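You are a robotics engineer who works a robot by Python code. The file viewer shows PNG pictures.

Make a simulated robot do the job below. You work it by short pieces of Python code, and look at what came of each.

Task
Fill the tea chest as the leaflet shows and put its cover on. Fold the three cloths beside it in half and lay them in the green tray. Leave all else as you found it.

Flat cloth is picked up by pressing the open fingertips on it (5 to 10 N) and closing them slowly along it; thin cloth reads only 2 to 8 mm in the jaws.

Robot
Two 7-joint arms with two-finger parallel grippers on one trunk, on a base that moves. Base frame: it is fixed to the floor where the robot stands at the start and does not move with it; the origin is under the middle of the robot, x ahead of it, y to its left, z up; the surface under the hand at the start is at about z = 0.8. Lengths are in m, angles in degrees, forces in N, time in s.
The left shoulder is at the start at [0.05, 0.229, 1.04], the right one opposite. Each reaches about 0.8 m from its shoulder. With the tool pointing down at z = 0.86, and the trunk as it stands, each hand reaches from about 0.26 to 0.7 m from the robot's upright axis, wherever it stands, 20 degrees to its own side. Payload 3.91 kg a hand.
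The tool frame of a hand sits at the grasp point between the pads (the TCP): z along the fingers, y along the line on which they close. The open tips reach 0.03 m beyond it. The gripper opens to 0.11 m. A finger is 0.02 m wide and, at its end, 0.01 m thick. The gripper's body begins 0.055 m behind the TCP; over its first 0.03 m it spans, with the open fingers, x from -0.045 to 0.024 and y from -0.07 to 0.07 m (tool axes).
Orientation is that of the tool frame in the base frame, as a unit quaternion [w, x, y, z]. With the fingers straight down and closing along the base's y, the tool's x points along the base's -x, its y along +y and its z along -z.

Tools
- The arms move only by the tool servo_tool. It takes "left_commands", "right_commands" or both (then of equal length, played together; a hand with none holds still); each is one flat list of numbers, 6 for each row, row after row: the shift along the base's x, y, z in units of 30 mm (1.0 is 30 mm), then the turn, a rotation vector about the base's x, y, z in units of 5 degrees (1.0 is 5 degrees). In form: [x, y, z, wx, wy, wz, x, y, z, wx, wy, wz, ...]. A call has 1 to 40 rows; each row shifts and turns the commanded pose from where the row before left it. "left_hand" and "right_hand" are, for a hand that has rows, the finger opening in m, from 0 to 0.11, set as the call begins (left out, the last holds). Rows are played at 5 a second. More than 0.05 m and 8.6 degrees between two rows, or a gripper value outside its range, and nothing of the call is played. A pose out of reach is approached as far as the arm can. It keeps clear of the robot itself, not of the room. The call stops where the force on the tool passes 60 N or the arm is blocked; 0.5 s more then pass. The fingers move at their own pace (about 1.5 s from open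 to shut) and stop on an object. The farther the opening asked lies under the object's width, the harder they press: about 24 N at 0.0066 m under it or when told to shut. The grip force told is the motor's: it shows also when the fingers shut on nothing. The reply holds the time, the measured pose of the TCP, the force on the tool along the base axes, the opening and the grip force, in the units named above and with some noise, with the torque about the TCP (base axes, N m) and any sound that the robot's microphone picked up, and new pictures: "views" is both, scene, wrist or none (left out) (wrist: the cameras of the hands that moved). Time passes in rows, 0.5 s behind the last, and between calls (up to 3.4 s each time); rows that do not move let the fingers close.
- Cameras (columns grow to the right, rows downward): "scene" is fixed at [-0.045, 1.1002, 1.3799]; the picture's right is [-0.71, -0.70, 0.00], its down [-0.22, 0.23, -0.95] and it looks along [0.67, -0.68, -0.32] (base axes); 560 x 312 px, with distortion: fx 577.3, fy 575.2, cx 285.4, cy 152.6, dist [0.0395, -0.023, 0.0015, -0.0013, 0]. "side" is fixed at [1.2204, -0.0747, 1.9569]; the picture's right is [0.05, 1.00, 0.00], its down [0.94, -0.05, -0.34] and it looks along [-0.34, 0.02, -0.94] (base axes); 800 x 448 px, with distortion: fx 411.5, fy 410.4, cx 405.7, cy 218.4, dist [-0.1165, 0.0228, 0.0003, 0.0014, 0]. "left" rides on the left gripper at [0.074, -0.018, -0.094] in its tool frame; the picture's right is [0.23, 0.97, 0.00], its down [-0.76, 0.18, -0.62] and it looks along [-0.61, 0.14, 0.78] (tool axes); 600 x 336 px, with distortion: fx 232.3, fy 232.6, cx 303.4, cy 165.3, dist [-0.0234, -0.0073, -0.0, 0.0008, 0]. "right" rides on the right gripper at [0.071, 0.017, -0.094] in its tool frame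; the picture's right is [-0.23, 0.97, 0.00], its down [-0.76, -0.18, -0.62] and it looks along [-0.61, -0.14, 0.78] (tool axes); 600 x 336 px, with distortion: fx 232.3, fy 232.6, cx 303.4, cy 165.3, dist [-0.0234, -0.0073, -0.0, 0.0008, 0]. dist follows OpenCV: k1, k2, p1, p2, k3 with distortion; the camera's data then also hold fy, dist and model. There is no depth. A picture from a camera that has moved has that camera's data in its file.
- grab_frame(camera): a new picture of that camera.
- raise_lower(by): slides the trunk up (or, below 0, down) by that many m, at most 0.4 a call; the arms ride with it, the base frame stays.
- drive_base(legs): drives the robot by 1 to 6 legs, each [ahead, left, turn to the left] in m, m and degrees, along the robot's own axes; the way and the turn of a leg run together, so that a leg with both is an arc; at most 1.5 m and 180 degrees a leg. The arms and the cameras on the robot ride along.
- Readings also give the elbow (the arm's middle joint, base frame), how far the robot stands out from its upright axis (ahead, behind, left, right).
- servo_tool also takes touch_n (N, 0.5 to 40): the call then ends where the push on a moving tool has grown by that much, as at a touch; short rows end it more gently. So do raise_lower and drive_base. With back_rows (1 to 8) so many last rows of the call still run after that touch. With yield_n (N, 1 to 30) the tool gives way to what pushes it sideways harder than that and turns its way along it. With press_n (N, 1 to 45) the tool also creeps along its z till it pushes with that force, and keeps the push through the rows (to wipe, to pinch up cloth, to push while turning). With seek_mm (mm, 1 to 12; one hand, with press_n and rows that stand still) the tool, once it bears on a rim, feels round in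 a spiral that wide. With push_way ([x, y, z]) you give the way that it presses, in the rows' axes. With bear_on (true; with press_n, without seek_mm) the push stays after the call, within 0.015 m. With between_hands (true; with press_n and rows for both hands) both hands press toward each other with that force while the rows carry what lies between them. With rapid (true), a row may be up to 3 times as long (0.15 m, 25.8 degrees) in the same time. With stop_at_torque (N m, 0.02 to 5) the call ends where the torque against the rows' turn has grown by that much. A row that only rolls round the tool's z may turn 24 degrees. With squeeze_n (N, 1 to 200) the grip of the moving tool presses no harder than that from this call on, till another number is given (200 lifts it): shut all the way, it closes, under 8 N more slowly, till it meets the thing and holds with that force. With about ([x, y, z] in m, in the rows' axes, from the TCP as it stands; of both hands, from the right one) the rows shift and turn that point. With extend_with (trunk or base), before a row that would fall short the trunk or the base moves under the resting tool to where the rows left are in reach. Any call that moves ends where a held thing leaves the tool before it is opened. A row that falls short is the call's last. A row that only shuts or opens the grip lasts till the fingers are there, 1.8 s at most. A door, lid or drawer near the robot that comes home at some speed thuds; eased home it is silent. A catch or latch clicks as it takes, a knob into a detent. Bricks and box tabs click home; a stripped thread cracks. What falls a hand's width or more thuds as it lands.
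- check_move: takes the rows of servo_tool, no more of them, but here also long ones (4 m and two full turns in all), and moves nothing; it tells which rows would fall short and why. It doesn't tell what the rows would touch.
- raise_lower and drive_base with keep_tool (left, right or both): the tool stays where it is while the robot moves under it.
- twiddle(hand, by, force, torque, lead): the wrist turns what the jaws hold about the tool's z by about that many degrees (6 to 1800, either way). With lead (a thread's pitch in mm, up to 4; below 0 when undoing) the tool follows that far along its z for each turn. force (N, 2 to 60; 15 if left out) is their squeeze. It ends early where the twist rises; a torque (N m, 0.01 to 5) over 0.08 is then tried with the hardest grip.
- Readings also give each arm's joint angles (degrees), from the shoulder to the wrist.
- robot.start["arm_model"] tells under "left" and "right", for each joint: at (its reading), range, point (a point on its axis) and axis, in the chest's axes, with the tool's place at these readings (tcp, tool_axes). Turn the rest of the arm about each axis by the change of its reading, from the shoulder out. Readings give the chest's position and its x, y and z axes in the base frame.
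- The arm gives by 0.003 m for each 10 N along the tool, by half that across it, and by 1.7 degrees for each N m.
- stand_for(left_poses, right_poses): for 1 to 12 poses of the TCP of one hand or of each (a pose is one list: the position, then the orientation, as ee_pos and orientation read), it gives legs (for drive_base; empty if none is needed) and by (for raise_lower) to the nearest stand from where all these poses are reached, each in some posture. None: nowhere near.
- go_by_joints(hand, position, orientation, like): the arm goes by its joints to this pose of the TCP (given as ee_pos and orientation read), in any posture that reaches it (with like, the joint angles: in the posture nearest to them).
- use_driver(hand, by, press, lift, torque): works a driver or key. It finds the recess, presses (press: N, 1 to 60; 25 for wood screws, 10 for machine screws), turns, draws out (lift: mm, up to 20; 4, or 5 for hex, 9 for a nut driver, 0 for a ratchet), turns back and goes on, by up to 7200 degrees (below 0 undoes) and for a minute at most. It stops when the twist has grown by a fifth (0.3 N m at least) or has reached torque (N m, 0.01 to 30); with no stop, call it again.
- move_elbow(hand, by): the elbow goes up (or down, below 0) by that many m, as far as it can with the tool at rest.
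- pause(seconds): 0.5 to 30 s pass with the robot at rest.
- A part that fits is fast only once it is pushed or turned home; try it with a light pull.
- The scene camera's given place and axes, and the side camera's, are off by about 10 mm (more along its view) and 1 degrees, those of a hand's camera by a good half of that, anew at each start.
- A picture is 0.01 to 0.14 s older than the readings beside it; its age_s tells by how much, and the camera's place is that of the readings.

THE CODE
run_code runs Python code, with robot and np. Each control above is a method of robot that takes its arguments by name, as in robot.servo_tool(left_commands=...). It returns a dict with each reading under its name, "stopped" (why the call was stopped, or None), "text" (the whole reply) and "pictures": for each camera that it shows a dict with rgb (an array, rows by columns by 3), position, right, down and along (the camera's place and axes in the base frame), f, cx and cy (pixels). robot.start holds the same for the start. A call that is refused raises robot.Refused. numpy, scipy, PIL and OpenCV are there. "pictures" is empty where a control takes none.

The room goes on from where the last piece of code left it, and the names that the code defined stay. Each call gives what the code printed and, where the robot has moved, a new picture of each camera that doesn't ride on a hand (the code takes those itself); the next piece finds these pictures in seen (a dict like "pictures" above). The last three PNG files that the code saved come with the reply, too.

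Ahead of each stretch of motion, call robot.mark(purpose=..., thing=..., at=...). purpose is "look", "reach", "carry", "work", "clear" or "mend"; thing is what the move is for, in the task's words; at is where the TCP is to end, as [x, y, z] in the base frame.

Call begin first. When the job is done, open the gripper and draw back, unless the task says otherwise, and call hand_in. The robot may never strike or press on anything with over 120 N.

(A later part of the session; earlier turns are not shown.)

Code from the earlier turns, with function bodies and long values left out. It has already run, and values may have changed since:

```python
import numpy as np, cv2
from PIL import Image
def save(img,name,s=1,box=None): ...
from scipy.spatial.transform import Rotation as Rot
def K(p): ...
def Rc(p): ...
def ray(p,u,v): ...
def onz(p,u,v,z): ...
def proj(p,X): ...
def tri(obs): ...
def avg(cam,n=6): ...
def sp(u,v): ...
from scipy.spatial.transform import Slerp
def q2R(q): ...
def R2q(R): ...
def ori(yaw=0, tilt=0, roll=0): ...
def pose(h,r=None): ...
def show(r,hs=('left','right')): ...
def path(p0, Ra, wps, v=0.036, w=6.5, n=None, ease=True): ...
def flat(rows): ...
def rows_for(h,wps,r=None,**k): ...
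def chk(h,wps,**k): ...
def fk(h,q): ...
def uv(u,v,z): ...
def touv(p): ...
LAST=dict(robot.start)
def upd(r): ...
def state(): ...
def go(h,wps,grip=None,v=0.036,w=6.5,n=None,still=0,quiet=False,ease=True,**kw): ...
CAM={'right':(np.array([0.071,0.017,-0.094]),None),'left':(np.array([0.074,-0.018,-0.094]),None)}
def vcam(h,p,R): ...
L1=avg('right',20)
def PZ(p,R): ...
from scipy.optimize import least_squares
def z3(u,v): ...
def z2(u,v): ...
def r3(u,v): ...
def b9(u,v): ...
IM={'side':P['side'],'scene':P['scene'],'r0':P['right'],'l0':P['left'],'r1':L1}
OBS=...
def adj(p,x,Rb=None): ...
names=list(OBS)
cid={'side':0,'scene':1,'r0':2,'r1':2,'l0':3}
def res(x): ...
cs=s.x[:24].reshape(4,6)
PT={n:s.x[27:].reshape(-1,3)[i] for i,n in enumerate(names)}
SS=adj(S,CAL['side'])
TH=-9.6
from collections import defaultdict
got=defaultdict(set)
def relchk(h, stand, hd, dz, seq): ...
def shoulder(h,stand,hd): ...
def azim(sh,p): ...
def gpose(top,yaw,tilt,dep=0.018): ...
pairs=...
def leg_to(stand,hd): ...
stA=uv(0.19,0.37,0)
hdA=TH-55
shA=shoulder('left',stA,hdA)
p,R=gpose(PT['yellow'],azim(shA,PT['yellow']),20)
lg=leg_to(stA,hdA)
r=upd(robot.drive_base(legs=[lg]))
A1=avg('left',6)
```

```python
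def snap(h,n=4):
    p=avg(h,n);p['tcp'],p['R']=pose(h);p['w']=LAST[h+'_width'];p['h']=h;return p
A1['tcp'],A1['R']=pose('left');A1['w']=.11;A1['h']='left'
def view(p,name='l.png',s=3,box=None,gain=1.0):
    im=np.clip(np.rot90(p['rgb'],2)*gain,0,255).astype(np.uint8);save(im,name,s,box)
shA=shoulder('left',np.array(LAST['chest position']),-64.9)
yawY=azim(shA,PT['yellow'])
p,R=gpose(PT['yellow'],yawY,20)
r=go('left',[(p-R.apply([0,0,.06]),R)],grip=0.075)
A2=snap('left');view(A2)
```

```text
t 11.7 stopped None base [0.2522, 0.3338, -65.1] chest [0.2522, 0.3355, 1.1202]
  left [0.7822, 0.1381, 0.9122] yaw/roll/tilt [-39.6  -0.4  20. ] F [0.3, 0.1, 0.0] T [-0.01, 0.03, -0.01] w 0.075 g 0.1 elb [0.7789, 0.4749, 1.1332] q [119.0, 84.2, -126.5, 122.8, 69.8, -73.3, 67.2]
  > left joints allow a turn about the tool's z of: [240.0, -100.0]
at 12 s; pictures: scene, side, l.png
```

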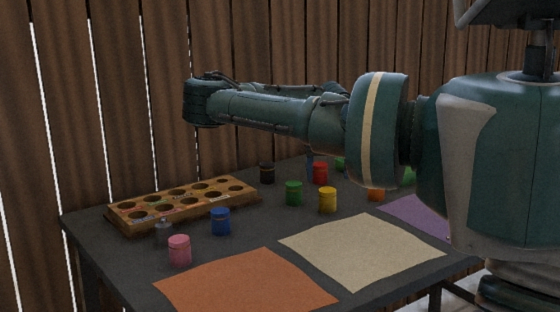

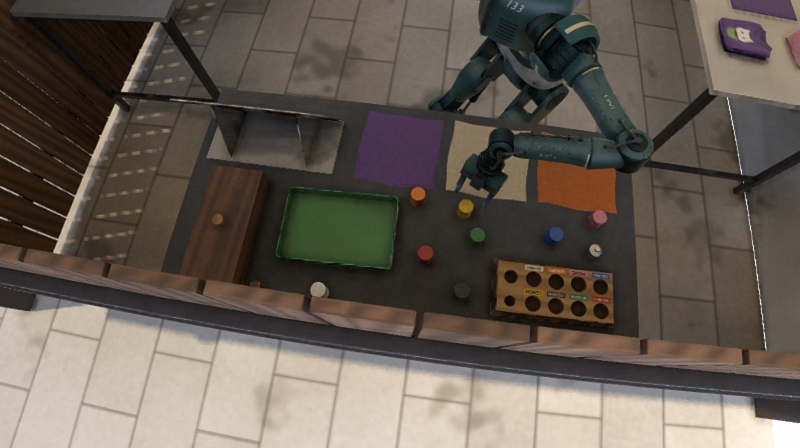

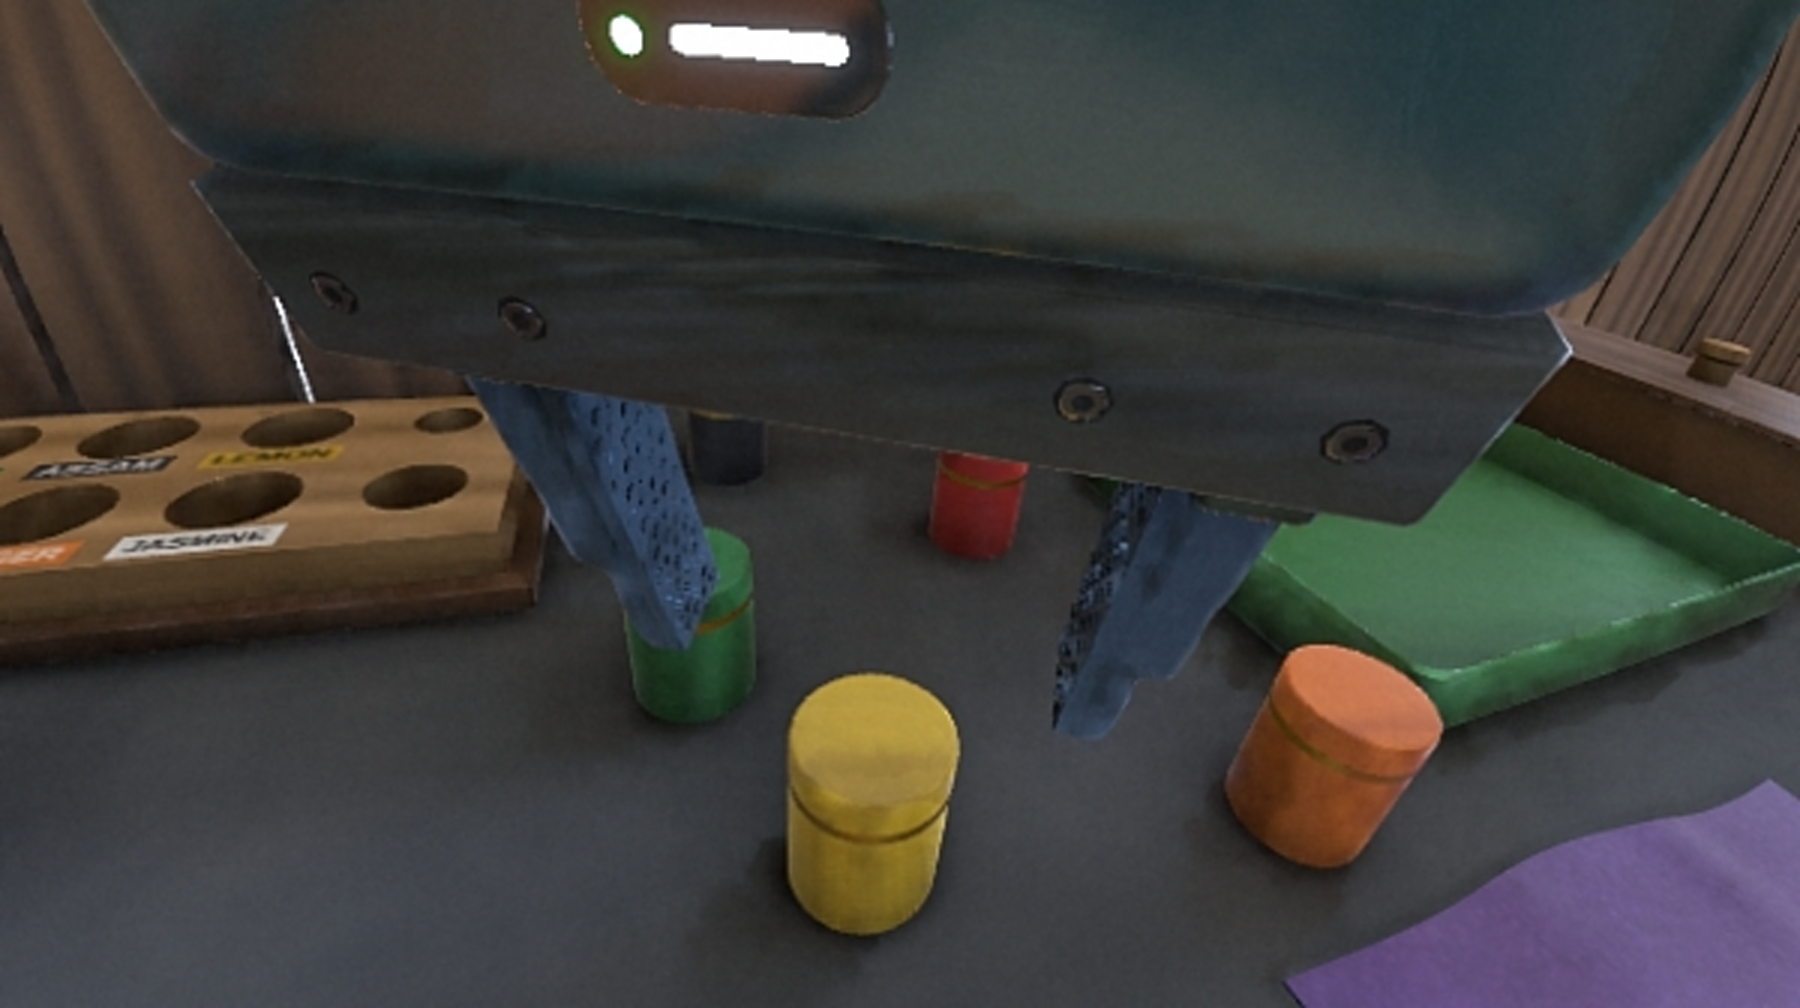

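```python
def overlay(p,curves,name,s=3,box=None,gain=1.0,rot=True,dots=None):
    im=np.clip(p['rgb']*gain,0,255).astype(np.uint8);H,W=im.shape[:2]
    if rot: im=np.rot90(im,2)
    b=box or (0,0,W,H)
    im=cv2.resize(np.ascontiguousarray(im[b[1]:b[3],b[0]:b[2]]),None,fx=s,fy=s,interpolation=cv2.INTER_CUBIC)
    def T(q):
        q=np.array(q,float)
        if rot: q=np.array([W-1,H-1])-q
        return (q-b[:2]+.5)*s-.5
    for c in curves:
        q=T(proj(p,c))
        if len(q)==1: cv2.circle(im,tuple(int(x) for x in q[0]),2,(255,0,255),-1)
        else: cv2.polylines(im,[np.round(q*16).astype(np.int32)],False,(0,255,255),1,cv2.LINE_AA,4)
    if dots is not None:
        for q in T(dots): cv2.circle(im,tuple(int(round(x)) for x in q),1,(255,0,255),-1)
    Image.fromarray(im).save(name)
def fingers(p):
    out=[]
    for s in(1,-1):
        y=s*p['w']/2
        out.append(p['tcp']+p['R'].apply([[-.01,y,-.03],[-.01,y,.03],[.01,y,.03],[.01,y,-.03]]))
        out.append(p['tcp']+p['R'].apply([[.01,y,.03],[.01,y+s*.01,.03],[.01,y+s*.01,.0]]))
    return out
overlay(A1,fingers(A1),'a.png',4,(110,100,490,270),1.5)
overlay(A2,fingers(A2),'b.png',5,(140,110,440,320),1.5)
```

```text
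at 12 s; pictures: a.png, b.png
```

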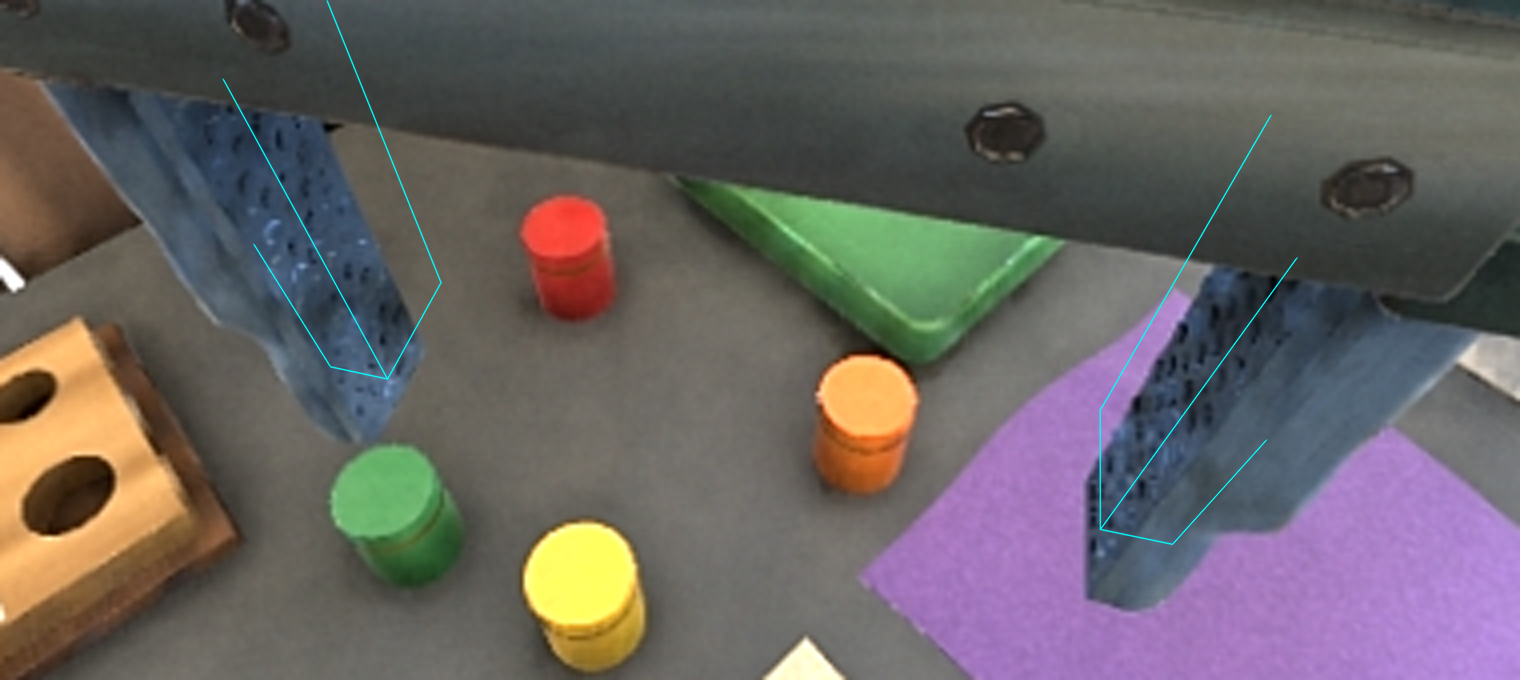

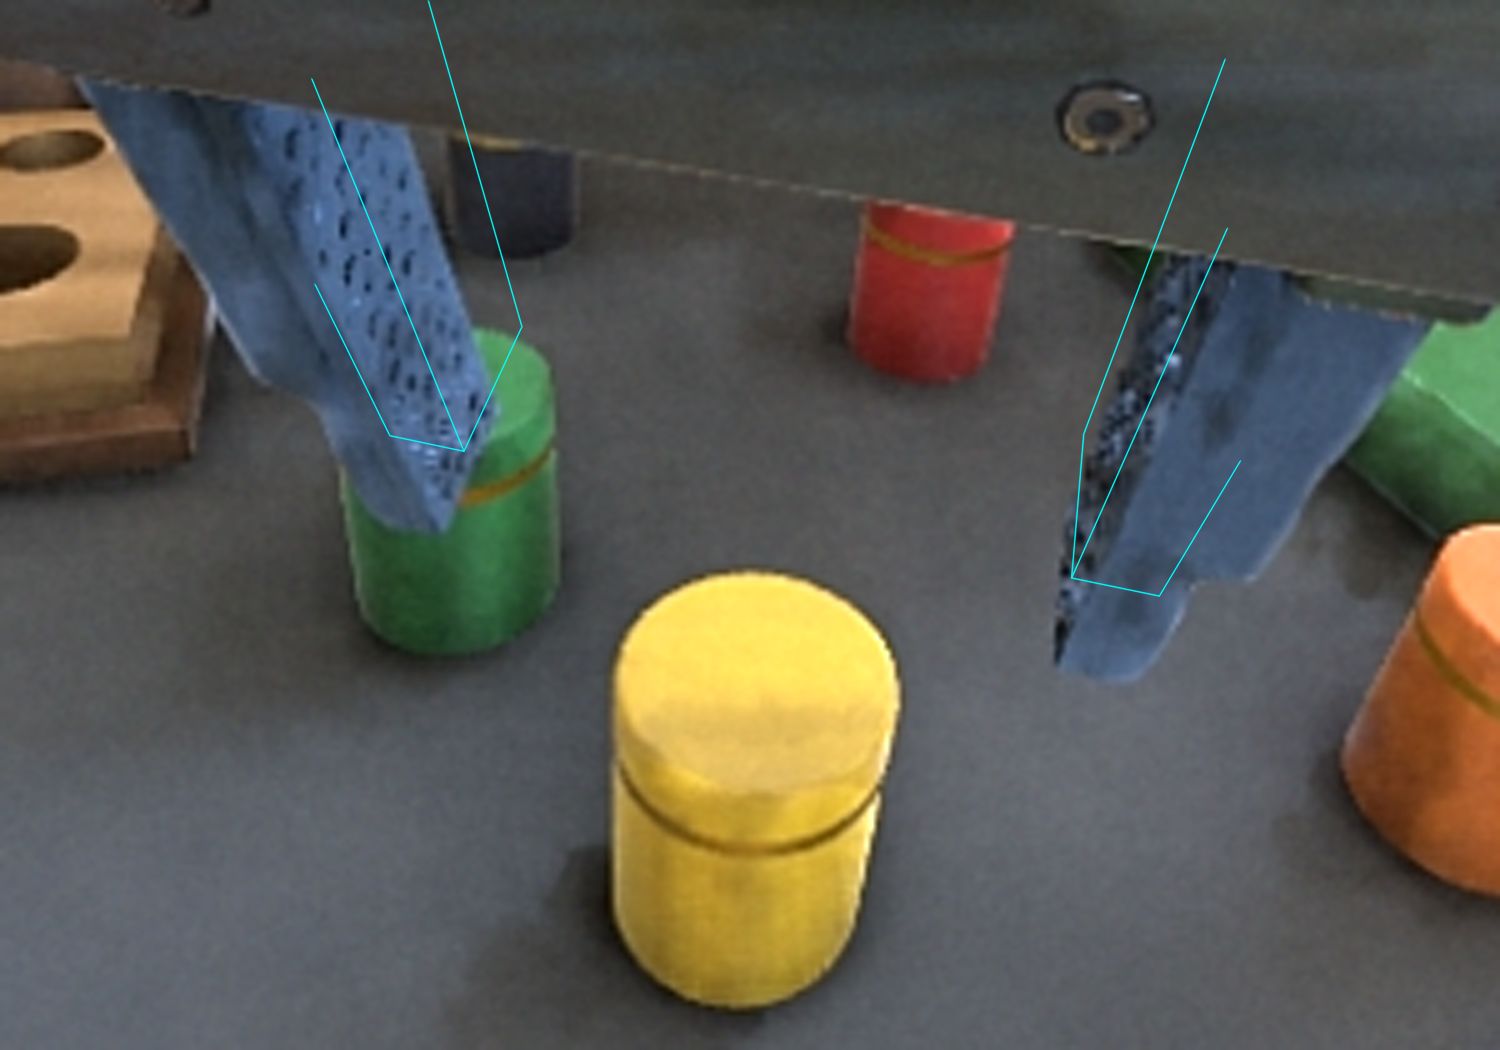

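```python
def rb(u,v,s,o): return (599-(o[0]+(u+.5)/s-.5),335-(o[1]+(v+.5)/s-.5))
IM['A1']=A1;IM['A2']=A2;cid['A1']=cid['A2']=3
for k,h in(('r0','right'),('l0','left')):
    IM[k]['tcp'],IM[k]['R']=pose(h,robot.start)
L1['tcp']=np.array([0.3653,-0.4127,1.0607]);L1['R']=Rot.from_matrix(Rc(L1)@CAM['right'][1].T)
FO=[('A1',[-.01,.055,.03],rb(423,352,4,(110,100))),('A1',[.01,.055,.03],rb(366,445,4,(110,100))),('A1',[-.01,-.055,.03],rb(1087,481,4,(110,100))),('A1',[.01,-.055,.03],rb(1087,598,4,(110,100))),
('A2',[-.01,.0375,.03],rb(498,412,5,(140,110))),('A2',[.01,.0375,.03],rb(444,532,5,(140,110))),('A2',[-.01,-.0375,.03],rb(1063,535,5,(140,110))),('A2',[.01,-.0375,.03],rb(1055,665,5,(140,110))),
('r0',[-.01,.055,.03],r3(652,600)),('r0',[.01,.055,.03],r3(655,678)),('r0',[-.01,-.055,.03],r3(1115,511)),('r0',[.01,-.055,.03],r3(1148,568))]
for n,o in dict(p1=(1576,773),p3=(974,734),p4=(1212,518),c4=(935,778),yellow=(766,732),green=(621,669),red=(754,470),orange=(980,598),hi=(382,672),ht=(346,597),hy=(238,659),hw=(265,741),hk=(121,724),ho=(140,818)).items(): OBS[n]['A1']=r3(*o)
for n,o in dict(p3=(1283,981),p4=(1770,780),yellow=(875,738),orange=(1363,697),hi=(415,486),ht=(449,420),hy=(298,427),hw=(234,499),hk=(139,437),knob=(1725,345)).items(): OBS[n]['A2']=r3(*o)
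hk=['r0','r1','l0','A1','A2']
sig=np.array([[.007,.007,.012,.012,.012,.012]]*2+[[.007,.007,.007,.009,.009,.009]]*2)
def shiftcam(c,e):
    c=dict(c);dR=Rot.from_rotvec(e[3:]);c['position']=c['tcp']+dR.apply(c['position']-c['tcp'])+e[:3];c['right'],c['down'],c['along']=(dR.as_matrix()@Rc(c)).T;return c
def res(x):
    cs=x[:24].reshape(4,6);zz=x[24:27];E=x[27:57].reshape(5,6);X=x[57:].reshape(-1,3);out=[(cs/sig).ravel(),(E/([.002]*3+[.003]*3)).ravel()]
    C={k:adj(IM[k],cs[cid[k]]) for k in IM}
    for k,q,o in FO: out.append((proj(C[k],IM[k]['tcp']+IM[k]['R'].apply(q))[0]-o)/0.7)
    for i,k in enumerate(hk): C[k]=shiftcam(C[k],E[i])
    for i,n in enumerate(names):
        for c,o in OBS[n].items(): out.append((proj(C[c],X[i])[0]-o)/0.6)
        if len(n)==2 and n[1].isdigit(): out.append([(X[i,2]-zz[0])/.001])
        elif len(n)==2: out.append([(X[i,2]-zz[1])/.0005])
        elif n in('blue','pink','yellow','green','black','red','orange','white'): out.append([(X[i,2]-zz[2])/.0005])
    return np.concatenate(out)
s=least_squares(res,np.r_[cs.ravel(),.795,.827,.845,np.zeros(30),np.array([PT[n] for n in names]).ravel()],loss='soft_l1')
cs=s.x[:24].reshape(4,6);print(cs,s.x[24:27],s.x[27:57].reshape(5,6),np.sqrt(np.mean(s.fun**2)));print(s.fun[54:78])
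PT={n:s.x[57:].reshape(-1,3)[i] for i,n in enumerate(names)}
for n in names: print(n,PT[n],touv(PT[n]))
CAL={'side':cs[0],'scene':cs[1],'right':cs[2],'left':cs[3]};ZT=s.x[24]
```

```text
[[-0.0003  0.004   0.0069  0.0001  0.002  -0.0123]
 [ 0.0009  0.0056  0.0108 -0.0023 -0.0083  0.0159]
 [ 0.0014 -0.0026 -0.0144  0.0023  0.0126  0.006 ]
 [-0.0028  0.008   0.0006 -0.0176  0.0011  0.0047]] [0.7952 0.8271 0.8458] [[-0.0001  0.0009 -0.0021 -0.0003  0.0015 -0.0006]
 [-0.0008  0.0002 -0.0004  0.     -0.0012  0.0018]
 [-0.0004 -0.0002  0.0011  0.0003 -0.0002 -0.0013]
 [ 0.0016  0.0009  0.0014  0.0023 -0.0048  0.0017]
 [-0.0003 -0.002   0.0004 -0.0033  0.0015 -0.0008]] 0.6369614373055462
[-0.3563  1.8222 -0.9805 -1.0786  0.329   1.2381  0.3873 -1.7825 -0.8089
  1.2337  0.9133 -1.8517 -0.6112  4.9684  0.8221 -1.2015 -0.3259  1.219
  0.2221 -0.4425  0.9853  1.6402 -0.8314 -3.2421]
p1 [ 0.4245 -0.157   0.7953] [ 0.4447 -0.084   0.7953]
p2 [0.4712 0.0874 0.7957] [0.45   0.1648 0.7957]
p3 [0.7192 0.0371 0.7954] [0.703  0.1565 0.7954]
p4 [ 0.671  -0.2072  0.7949] [ 0.6962 -0.0924  0.7949]
c1 [0.4738 0.1236 0.7946] [0.4466 0.2009 0.7946]
c2 [0.5215 0.3694 0.7951] [0.4526 0.4512 0.7951]
c3 [0.7693 0.3189 0.7954] [0.7054 0.4427 0.7954]
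c4 [0.7211 0.0727 0.7954] [0.6989 0.1919 0.7954]
o1 [0.524  0.4057 0.7952] [0.449  0.4874 0.7952]
o3 [0.8175 0.6004 0.7947] [0.706  0.7283 0.7947]
o4 [0.7708 0.3538 0.7952] [0.701  0.4774 0.7952]
blue [0.8922 0.3723 0.8457] [0.8177 0.5159 0.8457]
pink [0.8463 0.5141 0.846 ] [0.7487 0.648  0.846 ]
yellow [0.7968 0.122  0.8459] [0.7653 0.2532 0.8459]
green [0.8843 0.1464 0.8457] [0.8475 0.2918 0.8457]
black [1.0399 0.0894 0.8455] [1.0104 0.2616 0.8455]
red [ 0.9319 -0.0037  0.8458] [0.9194 0.1517 0.8458]
orange [ 0.7534 -0.0148  0.8458] [0.7453 0.1111 0.8458]
white [ 1.0236 -0.298   0.8458] [ 1.0589 -0.1231  0.8458]
timer [ 1.0088 -0.4729  0.8488] [ 1.0735 -0.2981  0.8488]
knob [ 0.8275 -0.579   0.8924] [ 0.9124 -0.4329  0.8924]
inf [0.9433 0.4858 0.8493] [0.8491 0.6363 0.8493]
hb [1.0473 0.4859 0.827 ] [0.9516 0.6537 0.827 ]
hp [1.036  0.4229 0.827 ] [0.9509 0.5897 0.827 ]
ho [1.0263 0.3591 0.827 ] [0.9521 0.5252 0.827 ]
hw [1.0155 0.296  0.8271] [0.9519 0.4612 0.8271]
hi [1.0046 0.2327 0.827 ] [0.9517 0.397  0.827 ]
hr [1.1142 0.4751 0.8271] [1.0193 0.6543 0.8271]
hg [1.1035 0.4114 0.827 ] [1.0194 0.5897 0.827 ]
hk [1.0932 0.3478 0.827 ] [1.0199 0.5252 0.827 ]
hy [1.0822 0.2847 0.8271] [1.0195 0.4611 0.8271]
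ht [1.0719 0.2213 0.827 ] [1.0199 0.3969 0.827 ]
at 12 s; pictures: none, as the robot has not moved
```

```python
from scipy.ndimage import map_coordinates, gaussian_filter1d
def cam(p): return adj(p,CAL[p['h']])
def occl(p,extra=()):
    c=cam(p);m=np.zeros((336,600),np.uint8)
    def hull(X):
        q=proj(c,X);cv2.fillConvexPoly(m,cv2.convexHull(np.round(q).astype(np.int32)),1)
    for s in(1,-1):
        y=s*p['w']/2
        hull(p['tcp']+p['R'].apply([[x,y+s*t,z] for x in(-.0105,.0105) for t in(-.0005,.0105) for z in(-.03,.0305)]))
        hull(p['tcp']+p['R'].apply([[x,y+s*t,z] for x in(-.0105,.0105) for t in(0,.019) for z in(-.055,.012)]))
    body={'left':[(85,0),(170,135),(190,185),(315,355),(1415,530),(1578,355),(1560,305),(1660,235),(1799,30),(1799,0)],
          'right':[(165,0),(300,215),(268,290),(315,385),(365,455),(440,430),(1385,300),(1422,235),(1470,120),(1520,0)]}[p['h']]
    cv2.fillPoly(m,[np.round([r3(*b) for b in body]).astype(np.int32)],1)
    for X in extra: hull(X)
    return cv2.dilate(m,np.ones((5,5),np.uint8))
def circ(c,r,a0=0,a1=2*np.pi,n=40):
    a=np.linspace(a0,a1,n);return np.array(c)+r*np.c_[np.cos(a),np.sin(a),0*a]
def cylpts(b,r,H): return np.vstack([circ(b,r,n=16),circ(np.array(b)+[0,0,H],r,n=16)])
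def tincurves(c,b,rb_,rl,H,top=True,hs=0.034):
    d=c['position']-b;az=np.arctan2(d[1],d[0]);al=np.arccos(min(.9,rb_/np.hypot(d[0],d[1])))
    cv=[circ(b,rb_,az-al,az+al,30)]
    for s in(1,-1):
        q=b+rb_*np.array([np.cos(az+s*al),np.sin(az+s*al),0]);cv.append(q+np.outer(np.linspace(.002,hs,12),[0,0,1]))
    if top: cv.append(circ(b+[0,0,H],rl,az+al,az+2*np.pi-al,30))
    return cv
def findedges(p,c,cv,L,mask,thr=2.0):
    q=proj(c,cv);t=np.gradient(q,axis=0);t/=np.linalg.norm(t,axis=1)[:,None]+1e-9;n=np.c_[-t[:,1],t[:,0]]
    s=np.arange(-L-1.5,L+1.51,.25);img=p['rgb'].astype(float);G=0
    for ch in range(3):
        pr=0
        for k in(-1,0,1):
            xy=q[:,None]+n[:,None]*s[None,:,None]+t[:,None]*k*.8
            pr=pr+map_coordinates(img[...,ch],[xy[...,1],xy[...,0]],order=1,mode='nearest')/3
        G=G+(gaussian_filter1d(pr,2.5,axis=1,order=1)*4)**2
    G=np.sqrt(G);W=G*np.exp(-.5*(s/L)**2)*(abs(s)<=L);i=W.argmax(1)
    for _ in range(4):
        i=np.clip(i,1,len(s)-2);ar=np.arange(len(q));i=i+(G[ar,i+1]>G[ar,i])-(G[ar,i-1]>G[ar,i]).astype(int)
    i=np.clip(i,1,len(s)-2);a,b,d=G[ar,i-1],G[ar,i],G[ar,i+1]
    off=s[i]+.25*np.clip((a-d)/(2*(a-2*b+d)-1e-9),-1,1);e=q+n*off[:,None]
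    ok=(b>thr)&(abs(off)<L)&(e[:,0]>3)&(e[:,0]<img.shape[1]-4)&(e[:,1]>3)&(e[:,1]<img.shape[0]-4)&((cv-c['position'])@c['along']>0.02)
    if mask is not None:
        for z in(e,q):
            ii=np.clip(np.round(z).astype(int),0,[img.shape[1]-1,img.shape[0]-1]);ok&=mask[ii[:,1],ii[:,0]]==0
    return e,n,ok
def efit(model,x0,prior=None,Ls=(6,4,2.5,2),sg=0.35):
    x=np.array(x0,float)
    for L in Ls:
        F=[findedges(p,c,cv,L,m) for p,c,cv,m in model(x)]
        def rs(x):
            o=[(((proj(c,cv)-e)*n).sum(1))[ok]/sg for (p,c,cv,m),(e,n,ok) in zip(model(x),F)]
            if prior: o.append(prior(x))
            return np.concatenate(o)
        s=least_squares(rs,x,loss='cauchy',f_scale=max(1.5,L),x_scale=.001);x=s.x
    return x,F,s
HN=['hr','hg','hk','hy','ht','hb','hp','ho','hw','hi']
CH=dict(c=np.mean([PT[n] for n in HN],0),yaw=np.radians(TH),pv=.0644,pu=.0680,r=.0215,ri=.0185,rt=.0155)
def holes(ch):
    u=np.array([np.cos(ch['yaw']),np.sin(ch['yaw']),0]);v=np.array([-u[1],u[0],0])
    return {n:(ch['c']+u*ch['pu']*(.5 if i<5 else -.5)+v*ch['pv']*(2-i%5),ch['rt'] if n=='ht' else ch['ri'] if n=='hi' else ch['r']) for i,n in enumerate(HN)}
TN=['yellow','green','red','orange']
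MK={'A1':occl(A1),'A2':occl(A2,[cylpts(PT['yellow']-[0,0,.05],.019,.0)])}
MK['A2']=occl(A2)
def unpack(x):
    ch=dict(c=x[:3],yaw=x[3],pv=x[4],pu=x[5],r=x[6],ri=x[7],rt=x[8]);return ch,x[9:13],x[13:21].reshape(4,2),x[21:33].reshape(2,6)
def model(x):
    ch,(zt,rb_,rl,H),T,E=unpack(x);o=[]
    for k,e in zip(('A1','A2'),E):
        p=IM[k];c=shiftcam(cam(p),e)
        for n,(hc,r) in holes(ch).items():
            if n not in('hr','hb'): o.append((p,c,circ(hc,r),MK[k]))
        for t in T:
            for cv in tincurves(c,np.r_[t,zt],rb_,rl,H): o.append((p,c,cv,MK[k]))
    return o
x0=np.r_[CH['c'],CH['yaw'],CH['pv'],CH['pu'],CH['r'],CH['ri'],CH['rt'],ZT,.0198,.020,.0505,np.array([PT[n][:2] for n in TN]).ravel(),s.x[45:57]]
x,F,s2=efit(model,x0,lambda x:(x[21:33].reshape(2,6)/([.0005]*3+[.002]*3)).ravel(),Ls=(4,2.5,2))
print(unpack(x),np.median(abs(s2.fun))*.35)
for k,nm in(('A1','a.png'),('A2','b.png')):
    M=[(m,f) for m,f in zip(model(x),F) if m[0] is IM[k]]
    overlay(M[0][0][1],[m[2] for m,f in M],nm,4,(0,120,490,330),1.3,dots=np.vstack([f[0][f[2]] for m,f in M]))
```

```text
({'c': array([1.0578, 0.3537, 0.8273]), 'yaw': np.float64(-0.16881254179923239), 'pv': np.float64(0.06389511321207512), 'pu': np.float64(0.06746706792943342), 'r': np.float64(0.02207165207124115), 'ri': np.float64(0.019122233322903325), 'rt': np.float64(0.014953278449266633)}, array([0.7948, 0.0212, 0.0208, 0.0517]), array([[ 0.7967,  0.1233],
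       [ 0.8846,  0.1482],
       [ 0.9305, -0.0012],
       [ 0.7535, -0.0129]]), array([[ 0.0014,  0.0012,  0.0001,  0.0046, -0.0031,  0.0017],
       [-0.0007, -0.0008, -0.0001, -0.0033,  0.002 , -0.0009]])) 0.09648471009530928
at 12 s; pictures: a.png, b.png
```

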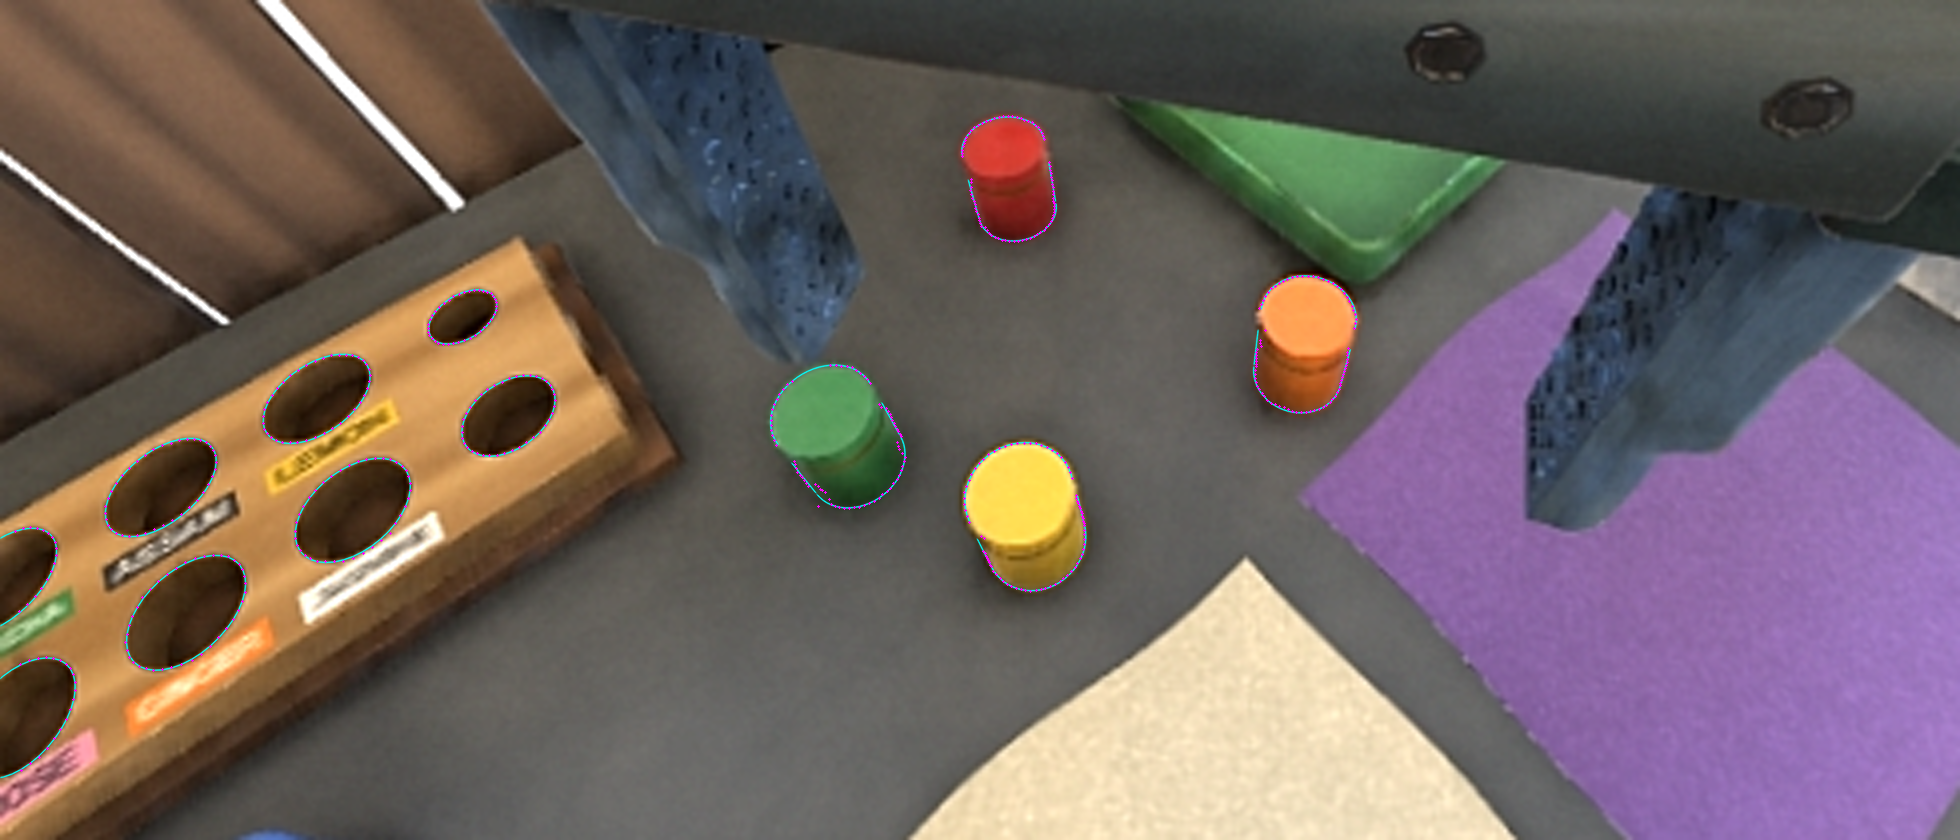

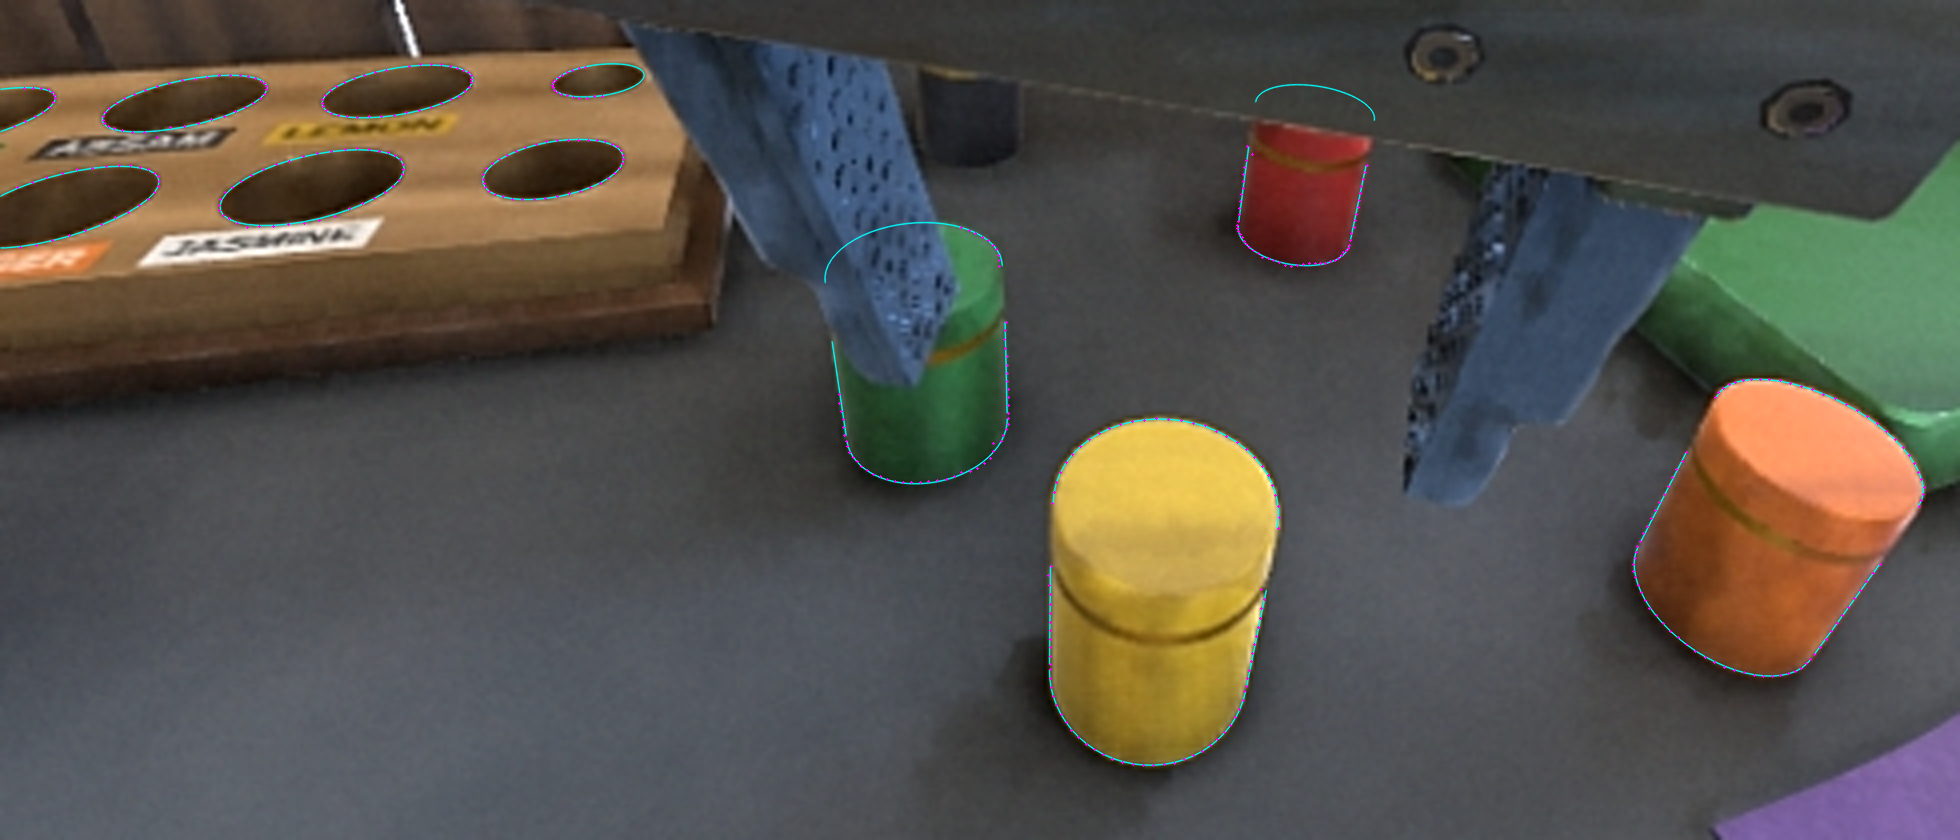

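```python
CH,(ZT,RB,RL,HT),_,_=unpack(x)
def tintilt(b,t,cvs): 
    R=Rot.from_rotvec([t[0],t[1],0]);return [b+R.apply(c-b) for c in cvs]
def fit_tin(p,b0,top=True,dims=None,Ls=(8,5,3,2),zs=.002,tilt=False,extra=(),out=None,hs=.034):
    rb_,rl,H=dims or (RB,RL,HT);c=cam(p);m=occl(p,extra);b0=np.array(b0,float)
    def model(x): return [(p,c,cv,m) for cv in tintilt(x[:3],x[3:5],tincurves(c,x[:3],rb_,rl,H,top,hs))]
    x,F,s=efit(model,np.r_[b0,0,0],lambda x:np.r_[(x[2]-b0[2])/zs,x[3:]/(.02 if tilt else 1e-4)],Ls=Ls)
    print('tin',x[:3],'d',(x[:3]-b0)*1000,'tilt',np.degrees(x[3:]),'n',sum(f[2].sum() for f in F),'res',round(np.median(abs(s.fun))*.35,2))
    if out is not None: out+=list(zip(model(x),F))
    return x
def drawfit(out,name='l.png',s=3,box=None,gain=1.3):
    overlay(out[0][0][1],[m[2] for m,f in out],name,s,box,gain,dots=np.vstack([f[0][f[2]] for m,f in out]))
def grip(h,w,n=1,**kw):
    r=upd(robot.servo_tool(**{h+'_commands':[0.]*6*n,h+'_hand':w},**kw));show(r,(h,));return r
b=fit_tin(A2,[.7967,.1233,ZT])[:3]
p,R=gpose(b+[0,0,HT],yawY,20);print(p)
r=go('left',[(p,R)],v=0.02,grip=0.066)
A3=snap('left');o=[];b3=fit_tin(A3,b,out=o)[:3];drawfit(o)
print('in tool',A3['R'].inv().apply(b3+[0,0,HT-.009]-A3['tcp']))
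```

```text
tin [0.7976 0.1244 0.7947] d [ 0.8961  1.1103 -0.0592] tilt [ 0.0003 -0.0002] n 84 res 0.1
[0.7922 0.1289 0.8566]
t 13.1 stopped None base [0.2522, 0.3338, -65.1] chest [0.2522, 0.3353, 1.1183]
  left [0.7921, 0.1289, 0.8565] yaw/roll/tilt [-39.6   0.2  20. ] F [0.2, -0.1, -0.1] T [0.0, 0.03, -0.01] w 0.0659 g 0.1 elb [0.7841, 0.452, 1.1278] q [107.5, 80.1, -125.7, 117.8, 64.0, -64.6, 70.4]
  > left joints allow a turn about the tool's z of: [240.0, -100.0]
tin [0.7979 0.1252 0.7953] d [0.2574 0.7785 0.592 ] tilt [ 0.0005 -0.0003] n 84 res 0.1
in tool [-0.0001  0.0007  0.0197]
at 13 s; pictures: scene, side, l.png
```

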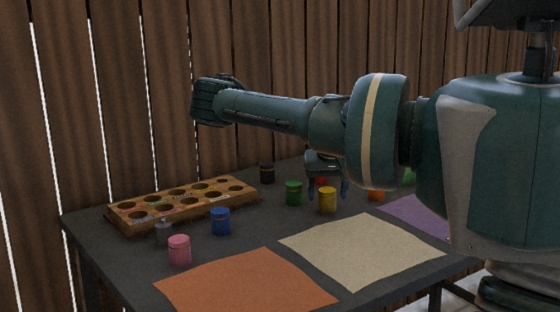

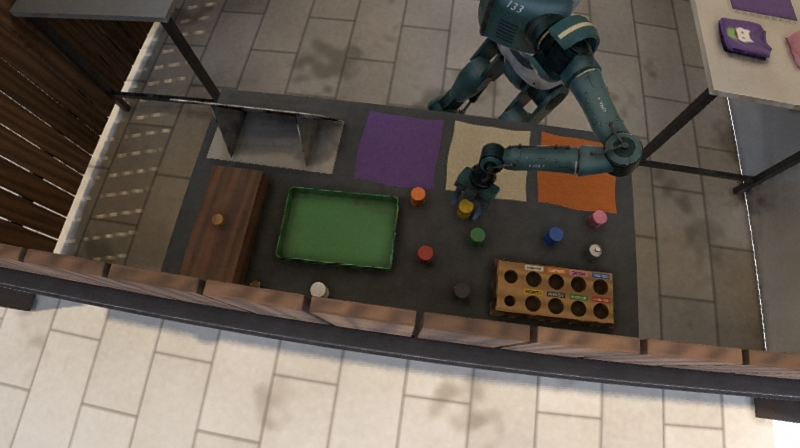

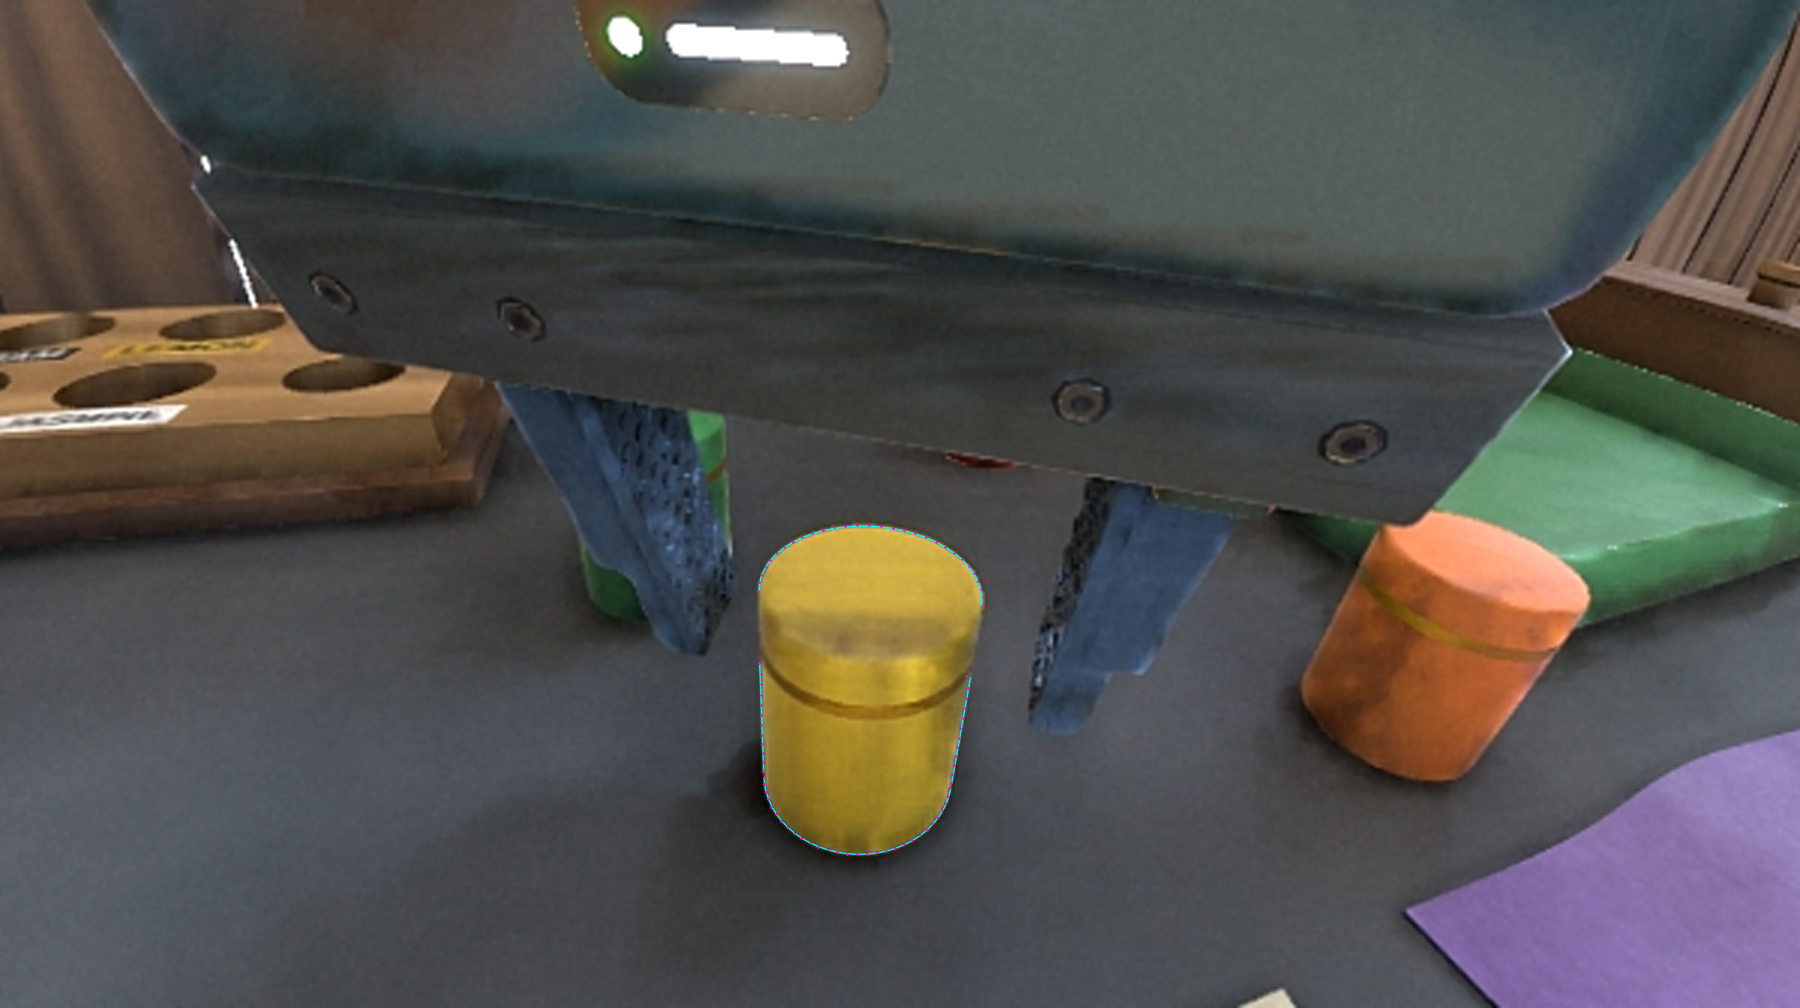

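```python
r=grip('left',0.0,squeeze_n=18)
G=snap('left');xg=fit_tin(G,b3,tilt=True)
def intool(p,b): return p['R'].inv().apply(np.array(b)-p['tcp'])
off=intool(G,xg[:3]);print('bottom in tool',off)
def fit_chest(p,ch,extra=(),skip=(),Ls=(6,4,2.5,2),out=None):
    c=cam(p);m=occl(p,extra);c0=ch['c']
    def mk(x):
        d=dict(ch);d['c']=x[:3];d['yaw']=x[3];return d
    piv=c['position']
    def model(x):
        R=Rot.from_rotvec([x[4],x[5],0])
        return [(p,c,x[:3]+R.apply(circ(hc,r)-x[:3]),m) for n,(hc,r) in holes(mk(x)).items() if n not in skip]
    x,F,s=efit(model,np.r_[c0,ch['yaw'],0,0],lambda x:np.r_[(x[:3]-c0)/.005,(x[3]-ch['yaw'])/.01,x[4:]/.005],Ls=Ls)
    R=Rot.from_rotvec([x[4],x[5],0])
    H={n:x[:3]+R.apply(hc-x[:3]) for n,(hc,r) in holes(mk(x)).items()}
    print('chest d',(x[:3]-c0)*1000,'yaw',np.degrees(x[3]).round(2),'tilt',np.degrees(x[4:]),'n',sum(f[2].sum() for f in F),'res',round(np.median(abs(s.fun))*.35,2))
    if out is not None: out+=list(zip(model(x),F))
    return mk(x),H
hc=holes(CH)['hy'][0];Rh=ori(azim(shA,hc),20)
ph=hc+[0,0,.014]-Rh.apply(off);p0,_=pose('left')
robot.mark(purpose='carry',thing='yellow tea tin',at=(ph-[0,0,.036]).tolist())
def arc(p0,R0_,p1,R1,zc,f=0.12,up=None):
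    # lift nearly straight, cross at height zc, come down nearly straight
    d=(p1-p0)*[1,1,0];sl=Slerp([0,1],Rot.concatenate([R0_,R1]))
    a=p0+d*0.02;a[2]=p0[2]+(zc-p0[2])*.75
    b=p0+d*.25;b[2]=zc
    c=p0+d*.8;c[2]=max(zc,p1[2]) if zc>p1[2] else p1[2]
    return [(a,sl(.03)),(b,sl(.28)),(c,sl(.85)),(p1,R1)]
r=go('left',arc(p0,G['R'],ph,Rh,p0[2]+.08))
A4=snap('left');o=[]
xt=fit_tin(A4,A4['tcp']+A4['R'].apply(off),tilt=True,out=o,Ls=(3,2))
ch,H=fit_chest(A4,CH,extra=[cylpts(xt[:3],RB,HT)],out=o);drawfit(o)
print('hole - tin',(H['hy']-xt[:3])*1000,'off',intool(A4,xt[:3]))
```

```text
t 14.4 stopped None base [0.2522, 0.3338, -65.1] chest [0.2523, 0.3353, 1.1183]
  left [0.7922, 0.1288, 0.8566] yaw/roll/tilt [-39.5   0.3  20. ] F [0.2, 0.1, -0.2] T [-0.01, 0.01, -0.01] w 0.0407 g 16.3 elb [0.7841, 0.452, 1.1278] q [107.5, 80.1, -125.7, 117.7, 64.0, -64.6, 70.4]
  > left joints allow a turn about the tool's z of: [240.0, -100.0]
tin [0.7979 0.1254 0.7952] d [ 0.0042  0.2075 -0.1031] tilt [ 0.4077 -0.3517] n 64 res 0.07
bottom in tool [0.0148 0.0006 0.0599]
t 18.0 stopped None base [0.2522, 0.3338, -65.1] chest [0.2522, 0.3355, 1.1219]
  left [1.0737, 0.2852, 0.9031] yaw/roll/tilt [-10.   -0.1  19.9] F [0.2, 0.1, -0.5] T [-0.02, 0.03, -0.01] w 0.0407 g 16.7 elb [0.777, 0.4821, 1.1231] q [103.2, 86.2, -112.8, 64.1, 83.5, -65.1, 35.6]
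  > left joints allow a turn about the tool's z of: [200.0, -130.0]
tin [1.0798 0.2846 0.842 ] d [-0.3241 -0.0071  0.321 ] tilt [0.3595 0.0996] n 64 res 0.11
chest d [-0.9511  0.5903  3.9859] yaw -9.1 tilt [1.8895 1.2256] n 132 res 0.64
hole - tin [  0.1591   1.3386 -13.4994] off [0.015  0.0006 0.0595]
at 18 s; pictures: scene, side, l.png
```

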